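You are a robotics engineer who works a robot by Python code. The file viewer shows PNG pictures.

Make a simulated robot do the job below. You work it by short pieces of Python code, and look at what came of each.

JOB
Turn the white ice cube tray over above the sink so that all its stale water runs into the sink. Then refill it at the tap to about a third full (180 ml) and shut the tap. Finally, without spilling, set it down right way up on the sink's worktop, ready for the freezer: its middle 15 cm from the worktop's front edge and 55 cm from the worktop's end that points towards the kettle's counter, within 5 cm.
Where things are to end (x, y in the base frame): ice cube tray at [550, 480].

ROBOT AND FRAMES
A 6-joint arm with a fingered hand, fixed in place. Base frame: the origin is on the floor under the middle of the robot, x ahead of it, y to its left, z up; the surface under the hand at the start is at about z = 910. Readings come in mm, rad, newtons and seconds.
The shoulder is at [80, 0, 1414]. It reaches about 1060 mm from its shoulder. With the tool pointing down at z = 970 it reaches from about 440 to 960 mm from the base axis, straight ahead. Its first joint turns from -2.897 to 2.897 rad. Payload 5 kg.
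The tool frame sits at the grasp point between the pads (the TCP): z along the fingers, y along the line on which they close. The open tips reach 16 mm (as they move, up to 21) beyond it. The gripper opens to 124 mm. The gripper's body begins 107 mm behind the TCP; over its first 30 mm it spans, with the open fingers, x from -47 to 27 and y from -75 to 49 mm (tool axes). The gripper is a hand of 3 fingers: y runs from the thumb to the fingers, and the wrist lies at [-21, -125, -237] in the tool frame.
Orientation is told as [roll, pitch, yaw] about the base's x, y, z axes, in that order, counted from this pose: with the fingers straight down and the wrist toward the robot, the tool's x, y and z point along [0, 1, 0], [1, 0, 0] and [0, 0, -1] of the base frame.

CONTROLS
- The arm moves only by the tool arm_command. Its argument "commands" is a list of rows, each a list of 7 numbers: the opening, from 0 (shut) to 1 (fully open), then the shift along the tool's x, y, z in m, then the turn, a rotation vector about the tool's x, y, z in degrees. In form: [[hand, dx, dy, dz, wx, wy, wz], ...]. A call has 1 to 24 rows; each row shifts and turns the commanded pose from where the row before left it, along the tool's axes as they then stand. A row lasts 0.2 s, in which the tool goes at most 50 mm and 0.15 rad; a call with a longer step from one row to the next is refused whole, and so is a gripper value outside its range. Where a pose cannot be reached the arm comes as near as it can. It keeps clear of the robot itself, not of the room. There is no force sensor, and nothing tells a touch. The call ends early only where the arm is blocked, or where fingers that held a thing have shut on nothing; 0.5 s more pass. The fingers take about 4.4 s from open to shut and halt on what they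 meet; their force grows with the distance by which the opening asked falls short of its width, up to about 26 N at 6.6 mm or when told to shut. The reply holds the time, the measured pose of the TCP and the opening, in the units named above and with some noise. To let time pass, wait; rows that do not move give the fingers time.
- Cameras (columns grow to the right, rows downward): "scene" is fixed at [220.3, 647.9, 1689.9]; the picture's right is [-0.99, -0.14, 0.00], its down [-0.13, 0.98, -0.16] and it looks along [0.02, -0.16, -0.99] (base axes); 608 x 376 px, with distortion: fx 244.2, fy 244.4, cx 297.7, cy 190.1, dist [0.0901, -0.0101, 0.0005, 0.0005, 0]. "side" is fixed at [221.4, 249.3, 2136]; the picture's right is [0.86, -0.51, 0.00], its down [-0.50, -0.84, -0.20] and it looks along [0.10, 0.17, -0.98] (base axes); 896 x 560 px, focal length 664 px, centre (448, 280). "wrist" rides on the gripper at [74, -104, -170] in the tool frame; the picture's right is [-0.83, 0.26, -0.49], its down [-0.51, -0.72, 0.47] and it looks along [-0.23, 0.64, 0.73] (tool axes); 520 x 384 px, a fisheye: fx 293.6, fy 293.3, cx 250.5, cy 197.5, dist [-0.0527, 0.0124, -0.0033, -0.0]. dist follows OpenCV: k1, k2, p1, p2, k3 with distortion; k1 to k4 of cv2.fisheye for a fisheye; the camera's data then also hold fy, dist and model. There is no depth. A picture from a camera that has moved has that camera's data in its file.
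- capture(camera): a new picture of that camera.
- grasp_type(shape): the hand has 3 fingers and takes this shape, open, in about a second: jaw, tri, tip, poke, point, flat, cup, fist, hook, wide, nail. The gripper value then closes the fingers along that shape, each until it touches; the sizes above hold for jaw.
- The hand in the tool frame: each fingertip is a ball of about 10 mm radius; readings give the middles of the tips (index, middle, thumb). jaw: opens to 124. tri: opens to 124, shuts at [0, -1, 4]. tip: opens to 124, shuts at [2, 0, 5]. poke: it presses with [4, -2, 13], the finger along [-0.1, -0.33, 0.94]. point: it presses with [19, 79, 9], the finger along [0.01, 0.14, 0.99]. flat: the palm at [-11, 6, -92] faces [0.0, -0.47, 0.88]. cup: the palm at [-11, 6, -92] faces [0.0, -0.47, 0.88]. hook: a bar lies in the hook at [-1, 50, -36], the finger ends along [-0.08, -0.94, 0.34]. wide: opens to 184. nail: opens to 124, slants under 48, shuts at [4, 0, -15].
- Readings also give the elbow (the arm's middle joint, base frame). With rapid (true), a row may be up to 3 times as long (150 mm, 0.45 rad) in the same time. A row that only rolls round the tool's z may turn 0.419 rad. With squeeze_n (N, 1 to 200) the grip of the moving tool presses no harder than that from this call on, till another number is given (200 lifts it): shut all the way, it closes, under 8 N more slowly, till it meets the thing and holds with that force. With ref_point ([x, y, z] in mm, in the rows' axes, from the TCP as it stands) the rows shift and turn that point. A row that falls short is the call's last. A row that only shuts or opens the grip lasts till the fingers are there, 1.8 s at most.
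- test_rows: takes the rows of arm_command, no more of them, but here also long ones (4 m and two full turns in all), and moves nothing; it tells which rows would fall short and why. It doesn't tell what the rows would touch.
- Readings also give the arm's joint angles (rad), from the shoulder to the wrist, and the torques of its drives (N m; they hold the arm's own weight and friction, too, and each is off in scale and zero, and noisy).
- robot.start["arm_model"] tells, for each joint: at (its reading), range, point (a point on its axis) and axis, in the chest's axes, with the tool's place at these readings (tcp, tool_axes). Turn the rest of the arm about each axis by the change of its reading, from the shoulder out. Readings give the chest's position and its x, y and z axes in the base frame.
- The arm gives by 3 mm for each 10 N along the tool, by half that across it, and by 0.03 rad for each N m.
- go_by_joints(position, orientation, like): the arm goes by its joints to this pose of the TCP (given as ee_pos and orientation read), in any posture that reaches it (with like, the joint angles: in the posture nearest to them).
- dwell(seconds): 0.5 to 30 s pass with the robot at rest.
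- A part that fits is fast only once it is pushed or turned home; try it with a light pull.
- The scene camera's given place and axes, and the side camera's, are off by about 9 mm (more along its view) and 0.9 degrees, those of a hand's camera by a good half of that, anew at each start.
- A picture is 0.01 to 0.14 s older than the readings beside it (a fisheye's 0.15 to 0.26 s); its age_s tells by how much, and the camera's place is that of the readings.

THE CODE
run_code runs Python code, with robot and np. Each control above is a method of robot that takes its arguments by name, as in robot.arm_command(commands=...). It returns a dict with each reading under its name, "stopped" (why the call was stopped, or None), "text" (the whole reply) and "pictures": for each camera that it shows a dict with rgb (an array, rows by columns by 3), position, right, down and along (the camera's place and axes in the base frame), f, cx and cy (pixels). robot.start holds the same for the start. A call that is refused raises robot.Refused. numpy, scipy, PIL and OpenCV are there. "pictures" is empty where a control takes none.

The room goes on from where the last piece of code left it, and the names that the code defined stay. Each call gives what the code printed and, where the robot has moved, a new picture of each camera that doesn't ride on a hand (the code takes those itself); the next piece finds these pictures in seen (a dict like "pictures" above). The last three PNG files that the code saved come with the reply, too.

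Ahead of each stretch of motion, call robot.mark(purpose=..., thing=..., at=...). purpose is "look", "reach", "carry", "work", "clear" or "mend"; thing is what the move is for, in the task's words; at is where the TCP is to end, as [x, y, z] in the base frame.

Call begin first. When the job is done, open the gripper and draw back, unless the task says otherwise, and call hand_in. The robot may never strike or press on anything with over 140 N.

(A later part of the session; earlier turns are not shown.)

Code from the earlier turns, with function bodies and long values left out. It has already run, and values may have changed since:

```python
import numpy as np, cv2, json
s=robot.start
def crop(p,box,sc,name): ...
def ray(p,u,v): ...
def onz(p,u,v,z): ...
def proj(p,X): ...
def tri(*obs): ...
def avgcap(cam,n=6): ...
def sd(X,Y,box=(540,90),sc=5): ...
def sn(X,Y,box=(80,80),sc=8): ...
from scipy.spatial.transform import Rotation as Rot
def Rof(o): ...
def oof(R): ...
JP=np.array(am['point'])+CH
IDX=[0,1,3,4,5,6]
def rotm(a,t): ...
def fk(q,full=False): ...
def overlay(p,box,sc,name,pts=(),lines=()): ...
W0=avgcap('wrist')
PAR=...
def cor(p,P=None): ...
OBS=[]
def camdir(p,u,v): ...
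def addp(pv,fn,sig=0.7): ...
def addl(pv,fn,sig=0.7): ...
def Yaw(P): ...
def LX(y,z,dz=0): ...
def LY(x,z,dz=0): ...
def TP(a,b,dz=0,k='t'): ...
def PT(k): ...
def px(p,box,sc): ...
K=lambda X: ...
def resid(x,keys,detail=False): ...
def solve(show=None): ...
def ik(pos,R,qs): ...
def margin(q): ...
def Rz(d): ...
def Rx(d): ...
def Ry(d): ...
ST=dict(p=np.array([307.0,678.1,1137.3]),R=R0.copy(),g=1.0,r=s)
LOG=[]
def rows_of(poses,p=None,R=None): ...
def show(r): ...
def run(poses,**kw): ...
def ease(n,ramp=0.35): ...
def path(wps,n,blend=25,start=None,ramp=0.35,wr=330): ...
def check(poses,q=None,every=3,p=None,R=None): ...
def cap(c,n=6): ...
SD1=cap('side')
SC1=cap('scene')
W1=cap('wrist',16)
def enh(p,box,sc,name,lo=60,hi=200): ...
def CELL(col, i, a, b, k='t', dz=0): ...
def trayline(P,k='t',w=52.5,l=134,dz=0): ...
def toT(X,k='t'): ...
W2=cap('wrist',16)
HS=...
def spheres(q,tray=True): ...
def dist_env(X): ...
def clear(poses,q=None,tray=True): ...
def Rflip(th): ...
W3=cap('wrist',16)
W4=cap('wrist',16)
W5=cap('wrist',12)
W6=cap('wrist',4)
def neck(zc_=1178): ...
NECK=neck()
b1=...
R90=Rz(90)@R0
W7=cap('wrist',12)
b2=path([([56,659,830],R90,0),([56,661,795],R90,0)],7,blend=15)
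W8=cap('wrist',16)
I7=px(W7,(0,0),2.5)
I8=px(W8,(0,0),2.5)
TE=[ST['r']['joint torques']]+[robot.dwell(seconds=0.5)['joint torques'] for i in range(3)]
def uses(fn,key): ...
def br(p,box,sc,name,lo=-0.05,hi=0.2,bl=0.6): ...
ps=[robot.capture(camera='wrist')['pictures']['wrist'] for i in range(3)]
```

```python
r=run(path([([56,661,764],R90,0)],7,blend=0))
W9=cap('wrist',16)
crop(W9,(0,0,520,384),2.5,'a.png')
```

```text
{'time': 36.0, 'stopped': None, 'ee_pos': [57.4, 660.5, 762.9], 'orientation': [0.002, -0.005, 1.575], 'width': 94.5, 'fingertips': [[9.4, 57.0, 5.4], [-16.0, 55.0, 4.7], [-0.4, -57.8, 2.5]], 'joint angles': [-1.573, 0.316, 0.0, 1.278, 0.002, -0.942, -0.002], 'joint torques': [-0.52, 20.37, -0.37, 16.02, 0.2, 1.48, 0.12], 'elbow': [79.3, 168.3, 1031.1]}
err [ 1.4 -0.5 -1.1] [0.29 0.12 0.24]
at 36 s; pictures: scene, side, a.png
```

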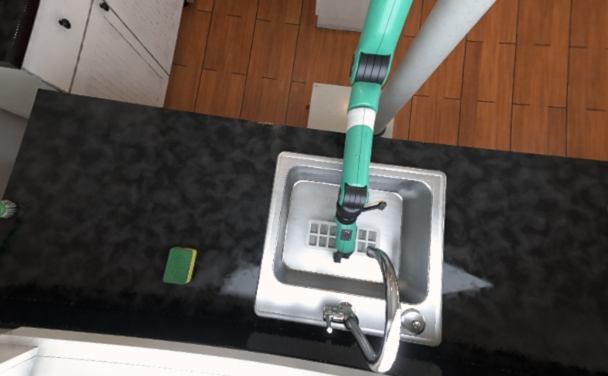

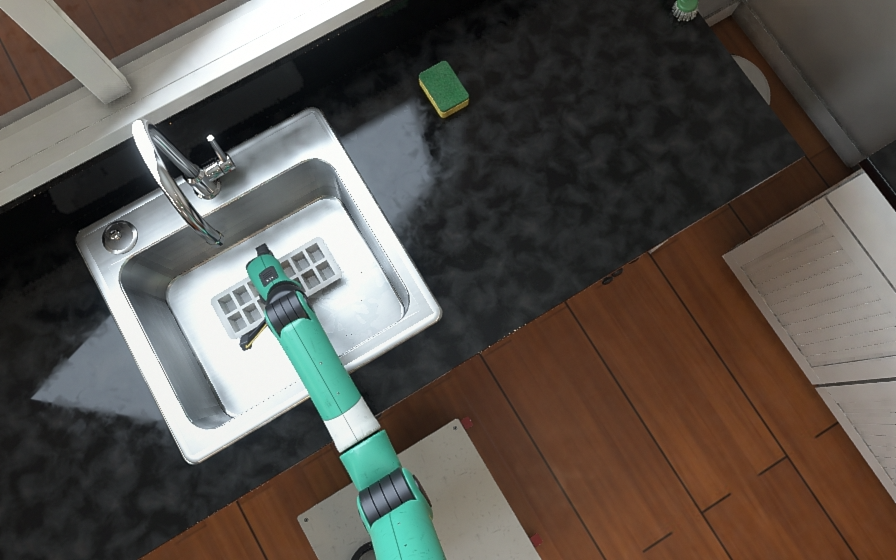

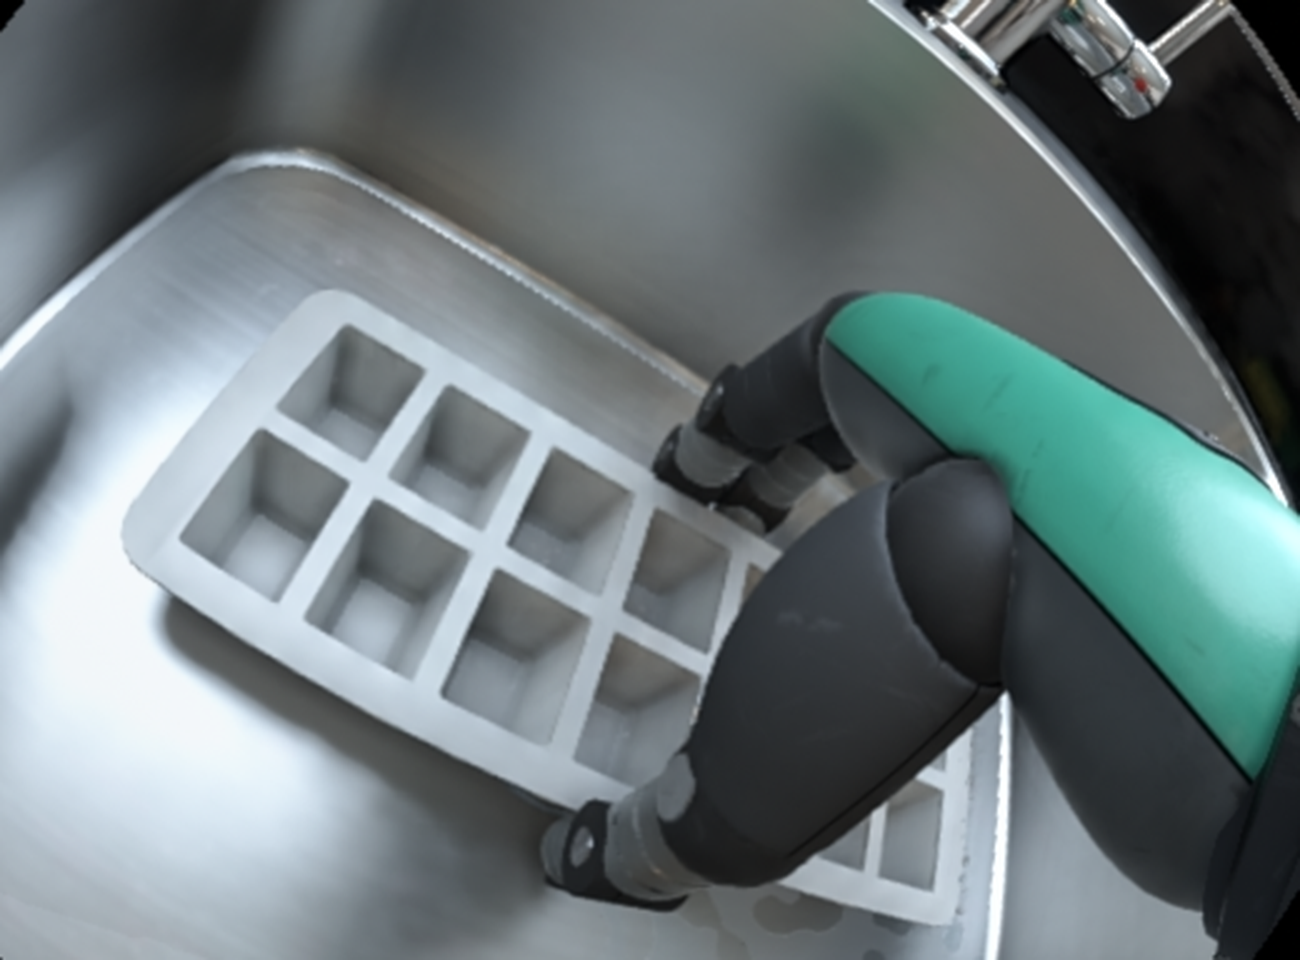

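```python
enh(W8,(230,330,400,384),7,'a.png',80,190);enh(W9,(230,330,400,384),7,'b.png',80,190)
for z in (725,730,735,740,745):
    print(z,onz(cor(W8),188/2.5,678/2.5,z).round(1),onz(cor(W9),160/2.5,630/2.5,z).round(1),onz(cor(W8),300/2.5,775/2.5,z).round(1),onz(cor(W9),280/2.5,712/2.5,z).round(1))
```

```text
725 [-59.8 608.8 725. ] [-67.4 609.2 725. ] [-13.3 600.4 725. ] [-25.4 608.1 725. ]
730 [-59.  607.9 730. ] [-66.1 608.1 730. ] [-13.4 599.7 730. ] [-25.2 607.  730. ]
735 [-58.1 606.9 735. ] [-64.9 606.9 735. ] [-13.5 598.9 735. ] [-25.  605.9 735. ]
740 [-57.2 606.  740. ] [-63.7 605.8 740. ] [-13.5 598.1 740. ] [-24.8 604.8 740. ]
745 [-56.3 605.  745. ] [-62.5 604.7 745. ] [-13.6 597.3 745. ] [-24.6 603.7 745. ]
at 36 s; pictures: a.png, b.png
```

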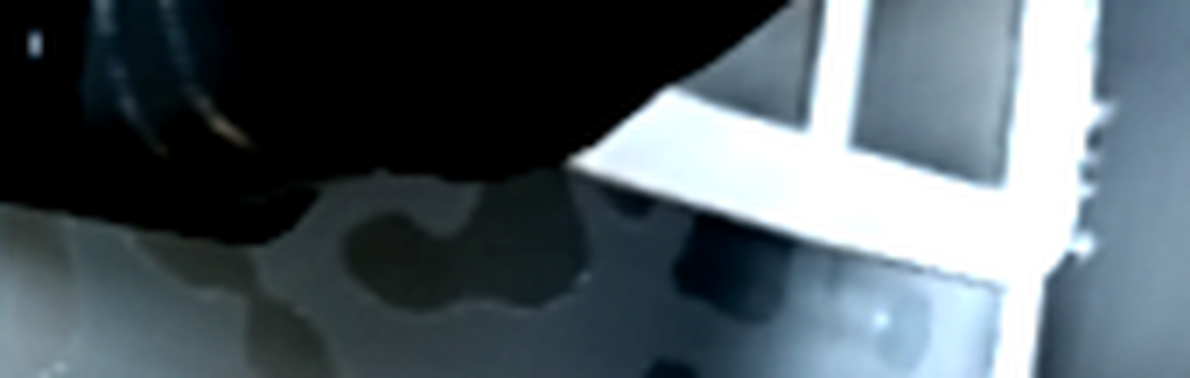

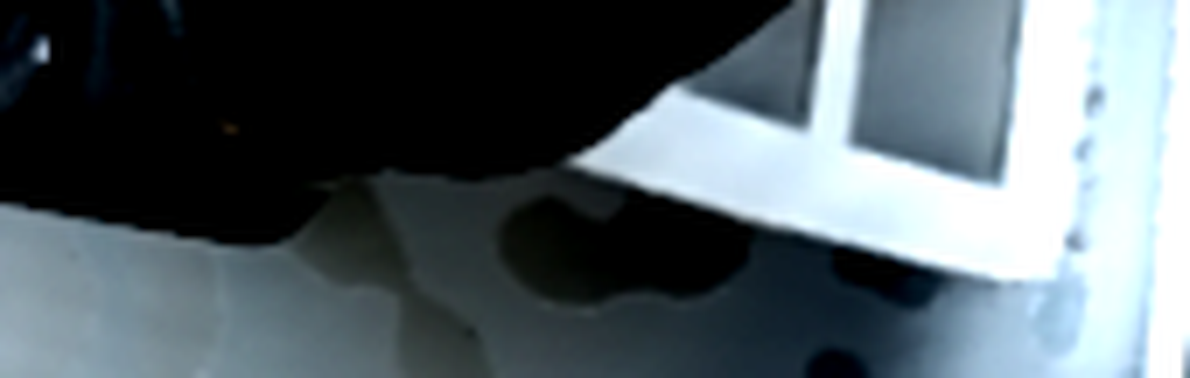

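```python
K8=px(cor(W8),(230,330),7);K9=px(cor(W9),(230,330),7)
for a,b in [((440,236),(598,220)),((340,258),(497,245)),((468,299),(632,290)),((672,358),(836,347)),((672,272),(832,262)),((252,292),(405,288))]:
    print(tri(K8(*a),K9(*b)))
print(W8['position'],W9['position'],W8['along'],W9['along'],W8['right'],W9['right'])
```

```text
(array([137.2, 611.5, 747.7]), [0.1, 0.1])
(array([121.3, 604.2, 750.7]), [0.0, 0.0])
(array([140. , 603.1, 752.9]), [0.2, 0.2])
(array([178.8, 602.8, 750.2]), [0.1, 0.1])
(array([178.6, 615.3, 746.8]), [0.7, 0.7])
(array([110.4, 596.5, 751.1]), [0.2, 0.2])
[-17.  558.1 964.8] [-16.4 557.1 933.3] [ 0.2278  0.6448 -0.7295] [ 0.2293  0.6457 -0.7283] [0.8306 0.2623 0.4912] [0.829  0.2626 0.4937]
at 36 s; pictures: none, as the robot has not moved
```

```python
# wrist camera mount from many readings
def wpose(p,t,R):
    q=dict(p);q['position']=t+R@WM_t;q['right'],q['down'],q['along']=(R@WM_R).T;return q
prs=[(W0,s),(W1,LOG[0]),(W2,LOG[1]),(W3,LOG[2]),(W4,LOG[3]),(W5,LOG[4]),(W6,LOG[5]),(W7,LOG[6]),(W8,LOG[7]),(W9,LOG[8])]
ts=[];Rs_=[]
for p,r_ in prs:
    R=Rof(r_['orientation']);ts.append(R.T@(p['position']-np.array(r_['ee_pos'])));Rs_.append(R.T@np.stack([p['right'],p['down'],p['along']],1))
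WM_t=np.mean(ts,0);WM_R=Rot.from_matrix(Rs_).mean().as_matrix()
for (p,r_),t_,R_ in zip(prs,ts,Rs_):
    tf,Rf=fk(r_['joint angles'])
    print((t_-WM_t).round(1),np.degrees(Rot.from_matrix(R_@WM_R.T).as_rotvec()).round(2),'fk',(tf-r_['ee_pos']).round(1),np.degrees(Rot.from_matrix(Rf@Rof(r_['orientation']).T).as_rotvec()).round(2))
for nm,(a8,a9) in {'fk':(wpose(W8,*fk(LOG[7]['joint angles'])),wpose(W9,*fk(LOG[8]['joint angles']))),'cmd':(wpose(W8,np.array([57,661,794.]),R90),wpose(W9,np.array([57,661,763.]),R90))}.items():
    K8=px(cor(a8),(230,330),7);K9=px(cor(a9),(230,330),7)
    print(nm,[tri(K8(*a),K9(*b))[0][2] for a,b in [((440,236),(598,220)),((340,258),(497,245)),((468,299),(632,290)),((672,358),(836,347)),((672,272),(832,262)),((252,292),(405,288))]])
```

```text
[ 0.6 -0.1  0.4] [-0.08 -0.01 -0.15] fk [ 1.1 -0.3  1. ] [-0.04 -0.05  0.03]
[ 0.5 -0.5 -0. ] [-0.01  0.04 -0.15] fk [ 0.  -0.2  0.2] [ 0.01 -0.07  0.15]
[ 3.1 -1.3 -0.2] [-0.08  0.07  0.01] fk [-1.7  2.   0.6] [ 0.17 -0.01  0.02]
[-0.3  1.  -1.1] [ 0.03  0.06 -0.02] fk [ 0.4 -0.3  0.4] [-0.02  0.17  0.06]
[-2.7  0.1 -0.2] [0.08 0.07 0.05] fk [0.9 0.1 0.6] [0.01 0.02 0.  ]
[ 0.4 -0.2 -0.1] [-0.08  0.07  0.08] fk [0.3 0.2 1.2] [ 0.02  0.05 -0.07]
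[-0.5 -0.2  1.8] [ 0.04 -0.08  0.06] fk [ 0.2 -1.2  1.3] [ 0.04 -0.01  0.01]
[-1.2  0.4 -0.6] [ 0.05 -0.09  0.06] fk [-1.6  0.1  2.2] [ 0.02 -0.04  0.05]
[ 0.1  0.6 -0.1] [0.04 0.01 0.06] fk [-0.9  0.   0.9] [ 0.02 -0.01 -0.04]
[-0.   0.2  0.2] [-0.01 -0.15  0.  ] fk [-0.6  1.1  1.4] [ 0.08 -0.07 -0.02]
fk [np.float64(752.5), np.float64(755.8), np.float64(756.9), np.float64(753.5), np.float64(750.0), np.float64(755.8)]
cmd [np.float64(741.7), np.float64(744.6), np.float64(746.8), np.float64(744.1), np.float64(740.5), np.float64(744.0)]
at 36 s; pictures: none, as the robot has not moved
```

```python
r=run(path([([56,661,760],R90,0)],3,blend=0))
W10=cap('wrist',16)
crop(W10,(0,0,520,384),2.5,'a.png')
```

```text
{'time': 36.8, 'stopped': None, 'ee_pos': [55.9, 661.9, 761.1], 'orientation': [0.0, -0.007, 1.574], 'width': 93.9, 'fingertips': [[8.0, 57.2, 5.0], [-16.0, 55.0, 4.7], [0.2, -57.7, 3.7]], 'joint angles': [-1.573, 0.318, 0.0, 1.269, 0.003, -0.934, -0.002], 'joint torques': [-0.89, 19.04, -0.42, 12.81, 0.15, 1.21, 0.05], 'elbow': [79.3, 168.3, 1031.1]}
err [-0.1  0.9  1.1] [0.4  0.   0.18]
at 37 s; pictures: scene, side, a.png
```

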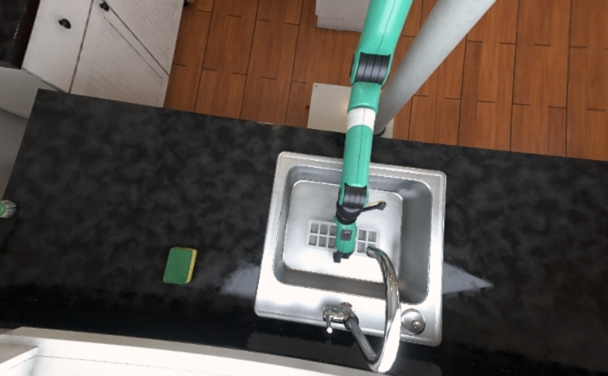

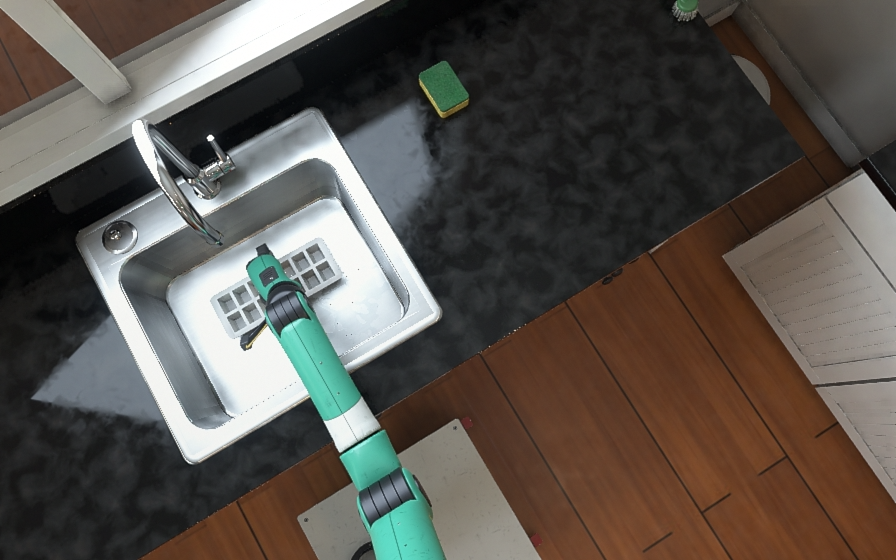

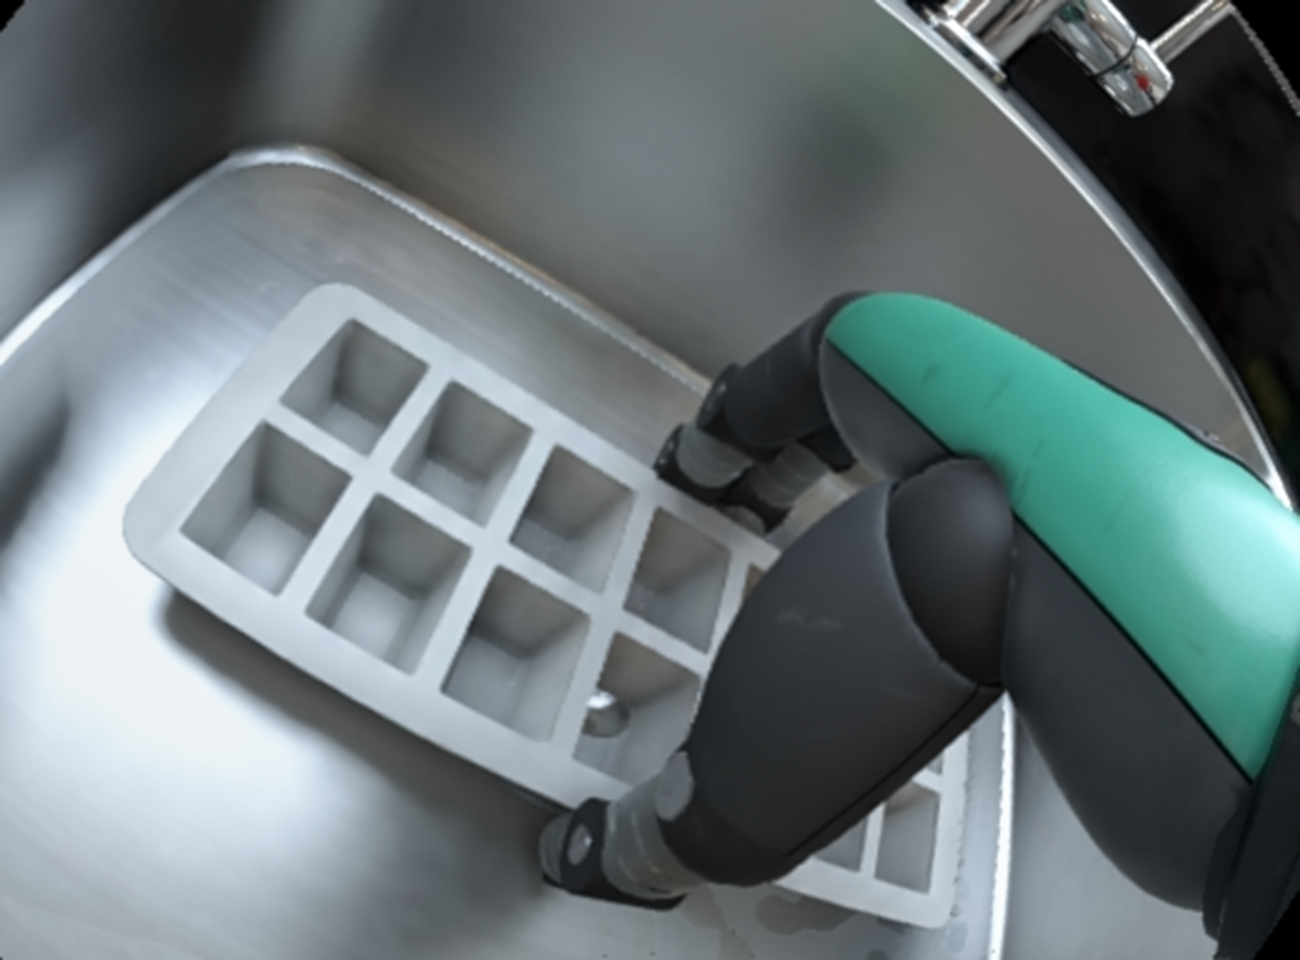

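```python
I10=px(W10,(0,0),2.5)
PAR.update(vx=53,vy=662,vz=774,va=90)
for pv,c in [(I10(352,317),(1,0,1,1)),(I10(277,398),(1,0,0,1)),(I10(366,458),(1,0,0,0)),(I10(431,366),(1,0,1,0)),(I10(265,420),(-1,0,0,1)),(I10(179,529),(-1,0,1,1)),(I10(278,597),(-1,0,1,0)),(I10(353,477),(-1,0,0,0)),
 (I10(453,379),(1,1,1,1)),(I10(389,471),(1,1,0,1)),(I10(484,527),(1,1,0,0)),(I10(534,428),(1,1,1,0)),(I10(378,491),(-1,1,0,1)),(I10(303,612),(-1,1,1,1)),(I10(411,676),(-1,1,1,0)),(I10(474,548),(-1,1,0,0)),
 (I10(556,443),(1,2,1,1)),(I10(508,540),(1,2,0,1)),(I10(498,563),(-1,2,0,1)),(I10(439,690),(-1,2,1,1)),(I10(591,614),(-1,2,0,0)),(I10(622,607),(1,3,0,1)),(I10(573,759),(-1,3,1,1)),(I10(617,630),(-1,3,0,1)),
 (I10(928,892),(-1,6,1,0)),(I10(873,874),(-1,6,1,1))]: addp(pv,CELL(*c,k='v'),1)
solve(['vx','vy','vz','va','tl','tw','dv','lx','ly','lz','hx','hy','hz'])
PAR['zf']=739
HM=np.zeros((384,520),np.uint8)
cv2.fillPoly(HM,[(np.array([(600,560),(660,430),(730,360),(830,295),(900,290),(1220,430),(1300,500),(1300,960),(1200,960),(1000,700),(770,885),(600,800),(560,640)])/2.5).astype(np.int32)],1)
cells=np.array([[PAR['vx']+34.9*i,PAR['vy']+22*j,774] for i in range(-3,4) for j in (-1,1)])
def visible(t,R):
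    p=cor(wpose(W0,np.array(t,float),R));uv=proj(p,cells);n=[]
    for (u,v) in uv: n.append(bool(12<u<508 and 12<v<372 and not HM[int(v),int(u)]))
    return n,p['position'],uv
HSO=list(HS)
def setopen(w):
    global HS
    h=w/2+10;HS=list(HSO)
    HS[0]=((8,h,5),11);HS[1]=((-16,h,5),11);HS[2]=((0,-h,4),11);HS[3]=((8,h*.85+24,-22),14);HS[4]=((-16,h*.85+24,-22),14);HS[5]=((8,h*.4+41,-56),16);HS[6]=((-16,h*.4+41,-56),16);HS[14]=((0,-h*.85-16,-28),14);HS[15]=((5,-30-h*.35,-80),24)
def Rlev(yaw,pitch,roll):
    # z forward (+Y), y=-X, x=-Z ; then roll about z, pitch down, yaw left
    B=np.array([[0,0,-1],[-1,0,0],[0,1,0.]]).T
    return Rz(yaw)@Rx(-pitch)@B@rotm([0,0,1],np.radians(roll))
setopen(36)
G0=np.array([115,867,1050.])
res=[]
for yaw in (-20,-10,0,10,20,30):
  for pitch in (20,30,40,50,60):
    for roll in (-30,-15,0,15,30,45):
        R=Rlev(yaw,pitch,roll);q,e=ik(G0,R,[-1.3,0.8,0,0.8,0.6,-1.0,-1.2])
        if e>1e-3 or margin(q)<0.05: continue
        c=min(dist_env(X)['neck']-r_ for X,r_,nm in spheres(q,False))
        n,cp,uv=visible(G0,R)
        if sum(n)>=2 and c>-5: print(yaw,pitch,roll,'vis',sum(n),'clr',round(c),'cam',cp.round(),'q',q[IDX].round(2),'y',R[:,1].round(2))
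```

```text
tl=118.6±0.8, tw=40.7±0.3, dv=3.5±0.1, lx=115.9±1.0, ly=867.9±1.7, lz=1067.9±1.2, hx=109.3±1.3, hy=864.4±2.4, hz=964.7±1.9, vx=54.5±0.9, vy=662.3±1.1, vz=773.0±1.3, va=90.0±0.2
big [(15, ('wrist', 'l', 1.4)), (42, ('side', 'l', 1.4)), (45, ('wrist', 'l', 3.3)), (56, ('wrist', 'l', 1.5)), (64, ('wrist', 'l', 1.9)), (65, ('wrist', 'l', 6.0)), (89, ('side', 'p', 1.9)), (90, ('side', 'p', 1.4)), (91, ('wrist', 'p', 2.0)), (92, ('wrist', 'p', 2.9)), (93, ('wrist', 'p', 2.6)), (152, ('wrist', 'p', 4.4)), (157, ('wrist', 'l', 1.8)), (159, ('wrist', 'l', 2.3)), (168, ('wrist', 'l', 1.5)), (169, ('wrist', 'l', 2.4)), (175, ('wrist', 'l', 1.4)), (179, ('wrist', 'l', 4.7)), (183, ('scene', 'l', 1.7)), (186, ('wrist', 'p', 3.7)), (187, ('wrist', 'p', 5.1)), (188, ('wrist', 'p', 2.7)), (189, ('wrist', 'l', 5.9)), (190, ('wrist', 'l', 9.2)), (192, ('wrist', 'l', 1.4)), (195, ('wrist', 'l', 1.6)), (196, ('wrist', 'l', 4.9)), (198, ('wrist', 'l', 2.9)), (199, ('wrist', 'l', 1.6))] 59.841383860507634
0 40 -30 vis 7 clr -2 cam [ 236.  728. 1145.] q [-1.39  1.05  0.69  0.64 -1.38 -2.53] y [-0.87 -0.32 -0.38]
10 30 -30 vis 2 clr 6 cam [ 261.  737. 1119.] q [-1.35  0.99  0.74  0.78 -1.38 -2.81] y [-0.81 -0.4  -0.43]
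10 40 -30 vis 10 clr 6 cam [ 259.  751. 1145.] q [-1.37  1.23  0.31  0.71 -1.35 -2.81] y [-0.8  -0.47 -0.38]
10 40 -15 vis 9 clr 0 cam [ 254.  730. 1121.] q [-1.34  1.13  0.46  0.86 -1.34 -2.62] y [-0.92 -0.33 -0.2 ]
at 37 s; pictures: none, as the robot has not moved
```

```python
Rf=Rflip(90);tf=np.array([80.3,549.5,1038.]);q_=cor(SD1)
for nm,uv in dict(tip=(266,270),pip=(282,258),pipout=(280,251),prox=(298,251),knuckle=(316,255),knuckleout=(321,248),back1=(345,258),back2=(379,271),flangeA=(390,267),flangeB=(390,302),wrist=(438,283),wristout=(438,263),thumbtip=(300,333),thumbj=(312,326),thumbj_out=(315,333),thumb2=(333,315),thumb3=(355,288)).items():
    print(nm,(Rf.T@(onz(q_,*uv,1038)-tf)).round())
rng=np.random.default_rng(0);res=[]
for it in range(2500):
    yaw,pitch,roll=rng.uniform(-20,50),rng.uniform(0,80),rng.uniform(-70,80)
    R=Rlev(yaw,pitch,roll);t=G0-R[:,2]*5
    wr=t+R@np.array([-21,-125,-237.]);d=np.linalg.norm(wr-[80,0,1414])
    if d>778: continue
    n,cp,uv=visible(t,R)
    c=min((np.linalg.norm(NECK-(t+R@np.array(c_)),axis=1).min()-12-r_,i) for i,(c_,r_) in enumerate(HS))
    res.append((yaw,pitch,roll,sum(n),c[0],c[1],d,*cp,R[2,1]))
res=np.array(res);np.set_printoptions(suppress=True,linewidth=160)
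k=res[(res[:,3]>=6)];print(k[np.argsort(-k[:,4])][:25].round(1))
print(np.linalg.norm(JP[3]-JP[1]),np.linalg.norm(JP[5]-JP[3]))
```

```text
tip [  0.  68. -12.]
pip [  0.  70. -46.]
pipout [  0.  82. -50.]
prox [ -0.  64. -75.]
knuckle [ -0.  40. -96.]
knuckleout [  -0.   45. -110.]
back1 [  -0.    6. -133.]
back2 [  -0.  -47. -167.]
flangeA [  -0.  -52. -187.]
flangeB [  -0. -102. -152.]
wrist [  -0. -123. -237.]
wristout [  -0.  -94. -257.]
thumbtip [ -0. -57.   1.]
thumbj [ -0. -58. -22.]
thumbj_out [ -0. -71. -20.]
thumb2 [ -0. -64. -61.]
thumb3 [  -0.  -47. -117.]
[[  34.9   14.   -67.9   11.    25.3    1.   758.7  289.3  802.5 1151.3   -0.9]
 [  35.7   18.5  -62.2   12.    25.2    1.   775.9  291.9  812.3 1152.5   -0.8]
 [  37.    10.8  -63.9   11.    24.3    1.   769.2  298.9  806.1 1135.3   -0.9]
 [  22.1   30.5  -68.6   13.    24.2    1.   762.6  256.6  798.4 1191.6   -0.8]
 [  35.3   12.9  -62.2   11.    23.6    1.   768.   296.8  803.3 1137.7   -0.9]
 [  24.    25.3  -66.6   13.    23.1    1.   754.1  266.3  791.4 1177.1   -0.8]
 [  33.5   14.8  -61.1   11.    23.     1.   766.3  294.2  800.4 1140.8   -0.8]
 [  35.4    9.   -58.3    9.    21.8    1.   771.9  303.4  800.  1119.4   -0.8]
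 [  32.1   16.1  -57.3    9.    21.7    1.   769.3  295.   797.4 1136.9   -0.8]
 [  31.8   11.9  -61.4    9.    21.7    1.   757.8  294.2  791.4 1133.5   -0.9]
 [  24.6   21.6  -63.9   11.    21.5    1.   749.9  273.7  784.9 1163.4   -0.8]
 [  20.2   30.1  -64.1   13.    21.4    1.   762.3  260.3  790.4 1183.5   -0.8]
 [  37.     3.4  -57.2    8.    21.1    1.   777.6  309.5  800.8 1100.8   -0.8]
 [  25.3   16.4  -64.2   10.    20.8    1.   741.6  278.6  778.3 1150.8   -0.9]
 [  16.4   34.1  -63.9   13.    20.5    1.   768.7  252.4  790.  1191.4   -0.7]
 [  35.6    4.4  -55.     7.    20.4    1.   776.8  308.8  797.6 1099.3   -0.8]
 [  19.2   25.2  -62.    11.    19.4    1.   748.7  264.9  776.5 1168.9   -0.8]
 [  31.8    8.9  -52.5    7.    19.2    1.   769.1  303.1  788.7 1107.4   -0.8]
 [  31.3   11.8  -51.4    7.    19.2    1.   771.1  301.5  789.6 1113.5   -0.8]
 [  30.8    6.5  -57.2    7.    19.1    1.   756.9  299.7  782.9 1109.8   -0.8]
 [  16.1   27.   -63.6   11.    19.     1.   746.5  257.   773.2 1175.8   -0.8]
 [  24.4   26.1  -53.9   10.    19.     1.   770.1  280.1  788.  1156.3   -0.7]
 [  20.    27.   -58.5   11.    18.8    1.   757.9  268.6  780.1 1166.8   -0.8]
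 [  19.5   26.7  -57.9   10.    18.4    1.   756.6  268.6  777.9 1165.1   -0.8]
 [  26.2    5.7  -61.5    7.    18.1    1.   735.4  289.4  766.9 1115.9   -0.9]]
416.8787953350471 370.0765866682193
at 37 s; pictures: none, as the robot has not moved
```

```python
def setopen(w):
    global HS
    h=w/2+10
    pip=np.array([45+0.44*h,-38-0.12*h])
    HS=[((8,h,5),11),((-16,h,5),11),((0,-h,4),11),((8,(h+pip[0])/2,-16),13),((-16,(h+pip[0])/2,-16),13),((8,*pip),14),((-16,*pip),14),((8,(pip[0]+35)/2,-68),14),((-16,(pip[0]+35)/2,-68),14),((10,30,-97),20),((-18,30,-97),20),
        ((-10,-5,-120),36),((-12,-40,-145),38),((-21,-83,-181),42),((-21,-125,-237),50),((78,-112,-180),26),((35,-100,-180),18),((0,-h*.7-20,-24),14),((5,-35-h*.3,-70),24)]
setopen(34)
for yaw in (-10,0,10,20):
  for pitch in (35,45,50,55,60):
    for roll in (-30,-20,-10,0):
        R=Rlev(yaw,pitch,roll);t=G0-R[:,2]*4
        wr=t+R@np.array([-21,-125,-237.]);d=np.linalg.norm(wr-[80,0,1414])
        if d>784: continue
        n,cp,uv=visible(t,R)
        c=min((np.linalg.norm(NECK-(t+R@np.array(c_)),axis=1).min()-12-r_,i) for i,(c_,r_) in enumerate(HS))
        if sum(n)>=1: print(yaw,pitch,roll,'vis',sum(n),'clr %.0f'%c[0],c[1],'d %.0f'%d,cp.round(),'y',R[:,1].round(2),'rod in tool',(R.T@[0.06,0,1]).round(2),uv[1].round(),uv[12].round())
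```

```text
-10 35 -30 vis 3 clr -5 4 d 727 [ 208.  698. 1135.] y [-0.9  -0.13 -0.41] rod in tool [-0.69 -0.46 -0.57] [174.  -2.] [24.  5.]
-10 35 -20 vis 3 clr -8 4 d 720 [ 202.  687. 1118.] y [-0.96 -0.03 -0.28] rod in tool [-0.76 -0.34 -0.57] [132.  -8.] [-23.  26.]
-10 35 -10 vis 2 clr -7 4 d 713 [ 192.  677. 1101.] y [-0.99  0.07 -0.14] rod in tool [-0.8  -0.2  -0.57] [87. -7.] [-70.  58.]
-10 35 0 vis 1 clr -9 6 d 706 [ 178.  669. 1087.] y [-0.98  0.17  0.  ] rod in tool [-0.83 -0.06 -0.57] [41.  1.] [-112.  104.]
-10 45 -30 vis 12 clr -6 4 d 759 [ 211.  715. 1159.] y [-0.91 -0.2  -0.35] rod in tool [-0.59 -0.41 -0.7 ] [161.  31.] [22. 48.]
-10 45 -20 vis 9 clr -8 4 d 749 [ 204.  701. 1145.] y [-0.97 -0.07 -0.24] rod in tool [-0.65 -0.3  -0.7 ] [121.  28.] [-20.  71.]
-10 45 -10 vis 6 clr -10 6 d 738 [ 194.  689. 1131.] y [-0.99  0.05 -0.12] rod in tool [-0.69 -0.18 -0.7 ] [80. 31.] [-59. 104.]
-10 45 0 vis 3 clr -16 6 d 727 [ 180.  678. 1118.] y [-0.98  0.17  0.  ] rod in tool [-0.71 -0.06 -0.7 ] [38. 41.] [-93. 148.]
-10 50 -30 vis 14 clr -6 4 d 778 [ 213.  725. 1171.] y [-0.92 -0.23 -0.32] rod in tool [-0.53 -0.38 -0.76] [156.  48.] [22. 69.]
-10 50 -20 vis 11 clr -8 4 d 766 [ 206.  710. 1157.] y [-0.97 -0.09 -0.22] rod in tool [-0.59 -0.28 -0.76] [118.  46.] [-17.  92.]
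-10 50 -10 vis 7 clr -13 6 d 753 [ 195.  696. 1145.] y [-0.99  0.04 -0.11] rod in tool [-0.63 -0.17 -0.76] [79. 50.] [-52. 125.]
-10 50 0 vis 3 clr -19 6 d 740 [ 181.  685. 1133.] y [-0.98  0.17  0.  ] rod in tool [-0.65 -0.06 -0.76] [39. 61.] [-82. 167.]
-10 55 -20 vis 11 clr -8 4 d 784 [ 207.  720. 1169.] y [-0.97 -0.11 -0.2 ] rod in tool [-0.53 -0.25 -0.81] [117.  63.] [-12. 113.]
-10 55 -10 vis 7 clr -16 6 d 770 [ 196.  705. 1158.] y [-0.99  0.03 -0.1 ] rod in tool [-0.56 -0.16 -0.81] [79. 68.] [-44. 145.]
-10 55 0 vis 3 clr -21 6 d 755 [ 182.  693. 1147.] y [-0.98  0.17  0.  ] rod in tool [-0.58 -0.06 -0.81] [42. 79.] [-70. 185.]
-10 60 0 vis 5 clr -20 6 d 771 [ 184.  702. 1161.] y [-0.98  0.17  0.  ] rod in tool [-0.51 -0.06 -0.86] [46. 96.] [-58. 202.]
0 35 -30 vis 7 clr 2 4 d 745 [ 236.  717. 1135.] y [-0.87 -0.29 -0.41] rod in tool [-0.68 -0.46 -0.57] [192.  14.] [55. -9.]
0 35 -20 vis 4 clr -1 4 d 741 [ 232.  705. 1118.] y [-0.94 -0.2  -0.28] rod in tool [-0.75 -0.34 -0.57] [152.   7.] [7. 5.]
0 35 -10 vis 3 clr -3 4 d 736 [ 223.  694. 1101.] y [-0.98 -0.1  -0.14] rod in tool [-0.8  -0.2  -0.57] [109.   5.] [-41.  29.]
0 35 0 vis 2 clr -3 4 d 731 [ 212.  683. 1087.] y [-1.  0.  0.] rod in tool [-0.82 -0.06 -0.57] [65.  9.] [-87.  66.]
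0 45 -30 vis 14 clr 1 4 d 777 [ 236.  734. 1159.] y [-0.87 -0.35 -0.35] rod in tool [-0.58 -0.41 -0.71] [180.  45.] [49. 34.]
0 45 -20 vis 13 clr -3 4 d 770 [ 232.  719. 1145.] y [-0.94 -0.24 -0.24] rod in tool [-0.64 -0.3  -0.71] [142.  40.] [ 6. 50.]
0 45 -10 vis 9 clr -5 4 d 761 [ 223.  705. 1131.] y [-0.98 -0.12 -0.12] rod in tool [-0.69 -0.18 -0.71] [103.  40.] [-36.  76.]
0 45 0 vis 6 clr -5 6 d 751 [ 212.  693. 1118.] y [-1.  0.  0.] rod in tool [-0.71 -0.06 -0.71] [62. 46.] [-74. 113.]
0 50 -10 vis 10 clr -5 4 d 775 [ 223.  713. 1145.] y [-0.98 -0.13 -0.11] rod in tool [-0.62 -0.17 -0.77] [102.  57.] [-31.  98.]
0 50 0 vis 6 clr -9 6 d 764 [ 212.  699. 1133.] y [-1.  0.  0.] rod in tool [-0.64 -0.06 -0.77] [64. 64.] [-66. 134.]
0 55 0 vis 7 clr -13 6 d 778 [ 212.  707. 1147.] y [-1.  0.  0.] rod in tool [-0.57 -0.06 -0.82] [66. 80.] [-56. 154.]
10 35 -30 vis 7 clr 9 1 d 769 [ 261.  740. 1135.] y [-0.8  -0.43 -0.41] rod in tool [-0.67 -0.46 -0.58] [206.  33.] [ 86. -16.]
10 35 -20 vis 7 clr 6 4 d 767 [ 258.  728. 1118.] y [-0.89 -0.36 -0.28] rod in tool [-0.74 -0.33 -0.58] [167.  24.] [38. -8.]
10 35 -10 vis 6 clr 3 4 d 764 [ 252.  715. 1101.] y [-0.95 -0.27 -0.14] rod in tool [-0.79 -0.2  -0.58] [127.  20.] [-10.   9.]
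10 35 0 vis 4 clr 2 4 d 761 [ 242.  703. 1087.] y [-0.98 -0.17  0.  ] rod in tool [-0.81 -0.06 -0.58] [85. 22.] [-58.  38.]
10 45 0 vis 8 clr -1 4 d 779 [ 241.  712. 1118.] y [-0.98 -0.17  0.  ] rod in tool [-0.7  -0.06 -0.71] [84. 55.] [-51.  86.]
at 37 s; pictures: none, as the robot has not moved
```

```python
def setopen(w):
    global HS
    h=w/2+10
    pip=np.array([37+0.58*h,-44-0.04*h])
    HS=[((8,h,5),10.5),((-16,h,5),10.5),((0,-h,4),11),((8,h+11,-19),12),((-16,h+11,-19),12),((8,*pip),13),((-16,*pip),13),((8,(pip[0]+35)/2,-70),14),((-16,(pip[0]+35)/2,-70),14),((10,30,-97),20),((-18,30,-97),20),
        ((-10,-5,-120),36),((-12,-40,-145),38),((-21,-83,-181),42),((-21,-125,-237),50),((78,-112,-180),26),((35,-100,-180),18),((0,-h*.7-20,-24),14),((5,-35-h*.3,-70),24)]
def clear(poses,q=None,tray=True):
    q=np.array(ST['r']['joint angles']) if q is None else q;best={}
    for i,(P_,R_,g) in enumerate(poses):
        q,e=ik(P_,R_,q); setopen(96 if tray else g*124)
        for X,r_,nm in spheres(q,tray):
            for k,v in dist_env(X).items():
                key=(k,nm.rstrip('0123456789'))
                if key not in best or v-r_<best[key][0]: best[key]=(round(float(v-r_)),i,nm)
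    print({k:v for k,v in best.items() if v[0]<80})
RL=Rlev(10,40,-10)
G0=np.array([114.7,867.3,1050.]);TL=G0-RL[:,2]*4
PRE=TL-RL[:,2]*45+np.array([3,0,-12])
op=[(ST['p'],R90,1.0)]
def slerp(Ra,Rb,u): return Rot.from_rotvec(u*Rot.from_matrix(Rb@Ra.T).as_rotvec()).as_matrix()@Ra
up=path([([58,655,830],R90,1),([150,680,960],slerp(R90,RL,0.5),.62),(PRE-RL[:,2]*45+[15,0,-20],RL,.3),(PRE,RL,.27)],23,start=op[0],blend=25,ramp=0.25)
q=check(op+up,every=2);clear(op+up,tray=False)
fin=path([(TL,RL,.27)],6,start=up[-1],blend=0);check(fin,q,every=5,p=up[-1][0],R=RL);clear(fin,q,tray=False)
print(robot.test_rows(commands=rows_of(up[1::2]+fin))['text'])
```

```text
max step mm 27.8 deg 7.1
0 [ 56. 661. 760.] q [-1.58  0.32  1.26 -0.   -0.94  0.01] m 1.07 e 2e-08 dq 0.01 elb [  79.  168. 1033.] fa [ 79. 286. 994.] wr [ 77. 536. 998.]
2 [ 57. 659. 784.] q [-1.57  0.31  1.34 -0.   -1.01  0.  ] m 1.00 e 2e-06 dq 0.06 elb [  79.  164. 1031.] fa [  79.  285. 1001.] wr [  78.  534. 1021.]
4 [ 65. 657. 838.] q [-1.55  0.3   1.5   0.03 -1.12 -0.1 ] m 0.88 e 6e-06 dq 0.09 elb [  83.  160. 1029.] fa [  85.  283. 1017.] wr [  88.  527. 1073.]
6 [ 86. 663. 870.] q [-1.5   0.29  1.57  0.15 -1.13 -0.4 ] m 0.88 e 3e-09 dq 0.16 elb [  92.  157. 1028.] fa [ 101.  281. 1024.] wr [ 118.  520. 1095.]
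8 [108. 669. 901.] q [-1.43  0.3   1.62  0.3  -1.16 -0.72] m 0.85 e 3e-09 dq 0.16 elb [ 103.  159. 1029.] fa [ 120.  282. 1032.] wr [ 153.  515. 1117.]
10 [130. 675. 932.] q [-1.36  0.33  1.64  0.46 -1.22 -1.03] m 0.79 e 4e-09 dq 0.15 elb [ 116.  167. 1034.] fa [ 142.  288. 1043.] wr [ 190.  514. 1139.]
12 [148. 684. 962.] q [-1.3   0.38  1.63  0.6  -1.3  -1.31] m 0.71 e 4e-09 dq 0.14 elb [ 131.  183. 1043.] fa [ 165.  302. 1057.] wr [ 226.  521. 1162.]
14 [149. 710. 991.] q [-1.28  0.47  1.54  0.7  -1.37 -1.56] m 0.64 e 8e-06 dq 0.12 elb [ 144.  213. 1062.] fa [ 179.  332. 1076.] wr [ 244.  548. 1183.]
16 [ 148.  738. 1019.] q [-1.27  0.57  1.43  0.79 -1.44 -1.81] m 0.57 e 9e-06 dq 0.12 elb [ 157.  247. 1087.] fa [ 193.  365. 1101.] wr [ 260.  582. 1207.]
18 [ 146.  765. 1047.] q [-1.27  0.69  1.29  0.85 -1.51 -2.05] m 0.50 e 4e-09 dq 0.12 elb [ 169.  282. 1121.] fa [ 206.  400. 1132.] wr [ 275.  619. 1232.]
20 [ 144.  791. 1070.] q [-1.27  0.82  1.12  0.88 -1.56 -2.28] m 0.45 e 5e-09 dq 0.11 elb [ 178.  315. 1160.] fa [ 215.  434. 1165.] wr [ 285.  656. 1256.]
22 [ 127.  825. 1071.] q [-1.3   0.92  0.92  0.88 -1.5  -2.39] m 0.51 e 1e-05 dq 0.09 elb [ 174.  342. 1195.] fa [ 207.  461. 1189.] wr [ 271.  694. 1256.]
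23 [ 124.  830. 1069.] q [-1.31  0.94  0.89  0.88 -1.49 -2.4 ] m 0.52 e 5e-07 dq 0.03 elb [ 173.  345. 1200.] fa [ 205.  465. 1192.] wr [ 268.  699. 1255.]
{('neck', 'hand'): (27, 23, 'hand1'), ('counter', 'hand'): (6, 0, 'hand1'), ('counter', 'fore'): (39, 0, 'fore')}
max step mm 8.7 deg 0.0
0 [ 124.  833. 1068.] q [-1.31  0.95  0.87  0.88 -1.48 -2.41] m 0.53 e 2e-07 dq 0.02 elb [ 173.  347. 1204.] fa [ 205.  467. 1193.] wr [ 268.  702. 1254.]
5 [ 115.  864. 1053.] q [-1.33  1.08  0.55  0.9  -1.35 -2.53] m 0.47 e 3e-06 dq 0.04 elb [ 172.  374. 1254.] fa [ 200.  490. 1222.] wr [ 259.  733. 1238.]
{('neck', 'hand'): (5, 5, 'hand4'), ('wall', 'hand'): (49, 5, 'hand2')}
every row is in reach
fingertips at the last pose, as now bent (base frame): [[63.0, 847.0, 1035.0], [58.0, 862.0, 1053.0], [170.0, 883.0, 1057.0]]
at 37 s; pictures: scene, side
```

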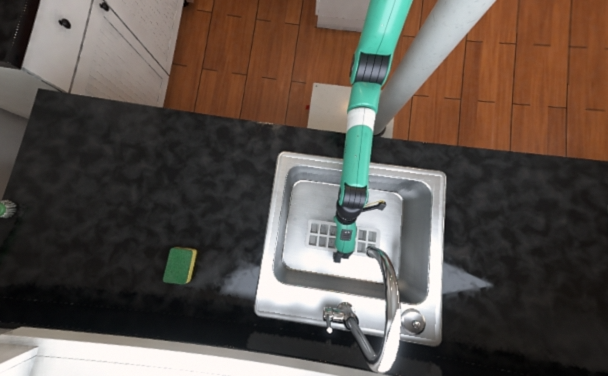

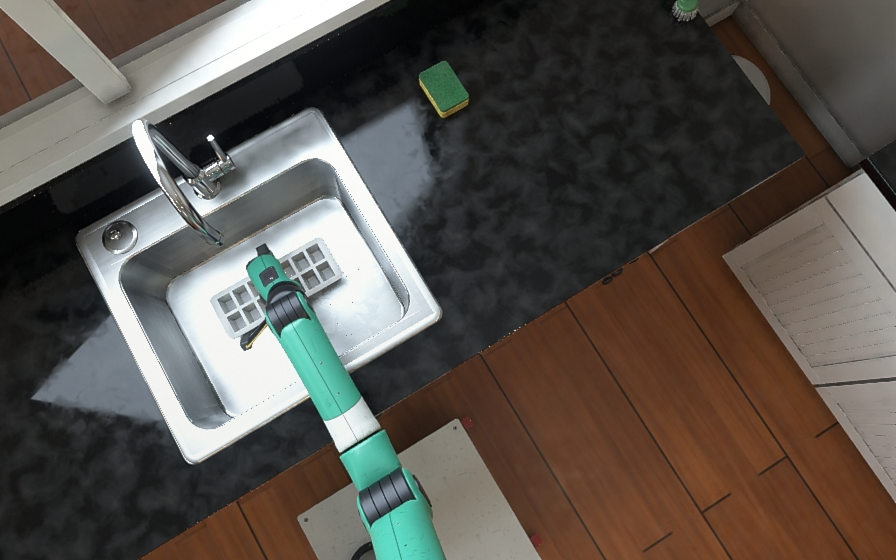

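```python
PRE=TL+np.array([10,-38,4.])
up=path([([58,656,830],R90,1),([150,690,970],slerp(R90,RL,0.55),.62),([139,785,1050],RL,.3),(PRE,RL,.27)],22,start=op[0],blend=25,ramp=0.25)
up=[(p_,R_,float(np.clip(1-0.046*(i-3),0.27,1))) for i,(p_,R_,g) in enumerate(up)]
check(op+up,every=30);clear(op+up,tray=False)
robot.mark(purpose='clear',thing='white ice cube tray',at=[56,661,760])
r=run(op)
W11=cap('wrist',16)
assert r['width']>115
robot.mark(purpose='reach',thing='tap lever',at=[float(v) for v in TL.round()])
r=run(up)
W12=cap('wrist',16);SD12=cap('side',12);SC12=cap('scene',12)
crop(W12,(0,0,520,384),2.5,'a.png');crop(SD12,(130,80,370,350),4,'b.png');crop(SC12,(270,200,410,350),7,'c.png')
```

```text
max step mm 29.7 deg 7.5
0 [ 56. 661. 760.] q [-1.58  0.32  1.26 -0.   -0.94  0.01] m 1.07 e 2e-08 dq 0.01 elb [  79.  168. 1033.] fa [ 79. 286. 994.] wr [ 77. 536. 998.]
22 [ 125.  826. 1057.] q [-1.3   0.92  0.89  0.88 -1.48 -2.41] m 0.53 e 7e-07 dq 0.04 elb [ 173.  341. 1193.] fa [ 206.  460. 1183.] wr [ 269.  695. 1242.]
{('neck', 'hand'): (30, 22, 'hand1'), ('counter', 'hand'): (6, 0, 'hand1'), ('counter', 'fore'): (39, 0, 'fore')}
{'time': 38.2, 'stopped': None, 'ee_pos': [56.9, 661.2, 757.8], 'orientation': [0.001, -0.004, 1.574], 'width': 123.0, 'fingertips': [[7.9, 69.8, 4.7], [-14.9, 71.0, 4.7], [-0.1, -73.0, 1.8]], 'joint angles': [-1.573, 0.318, 0.0, 1.264, 0.002, -0.932, -0.002], 'joint torques': [-0.98, 20.5, -0.53, 15.69, 0.19, 1.37, 0.09], 'elbow': [79.3, 168.3, 1031.1]}
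err [ 0.9  0.2 -2.2] [0.23 0.06 0.18]
{'time': 43.1, 'stopped': None, 'ee_pos': [126.1, 824.9, 1056.7], 'orientation': [-0.867, 0.133, -2.851], 'width': 32.3, 'fingertips': [[9.5, 26.3, 5.2], [-16.6, 26.2, 4.9], [0.5, -27.9, 4.7]], 'joint angles': [-1.302, 0.916, 0.0, 0.897, 0.885, -1.482, -2.416], 'joint torques': [-0.84, 29.74, -0.26, 14.21, 1.46, 0.51, 0.13], 'elbow': [172.5, 339.6, 1192.8]}
err [ 0.9 -1.4  0.1] [0.1  0.05 0.2 ]
at 43 s; pictures: scene, side, a.png, b.png, c.png
```

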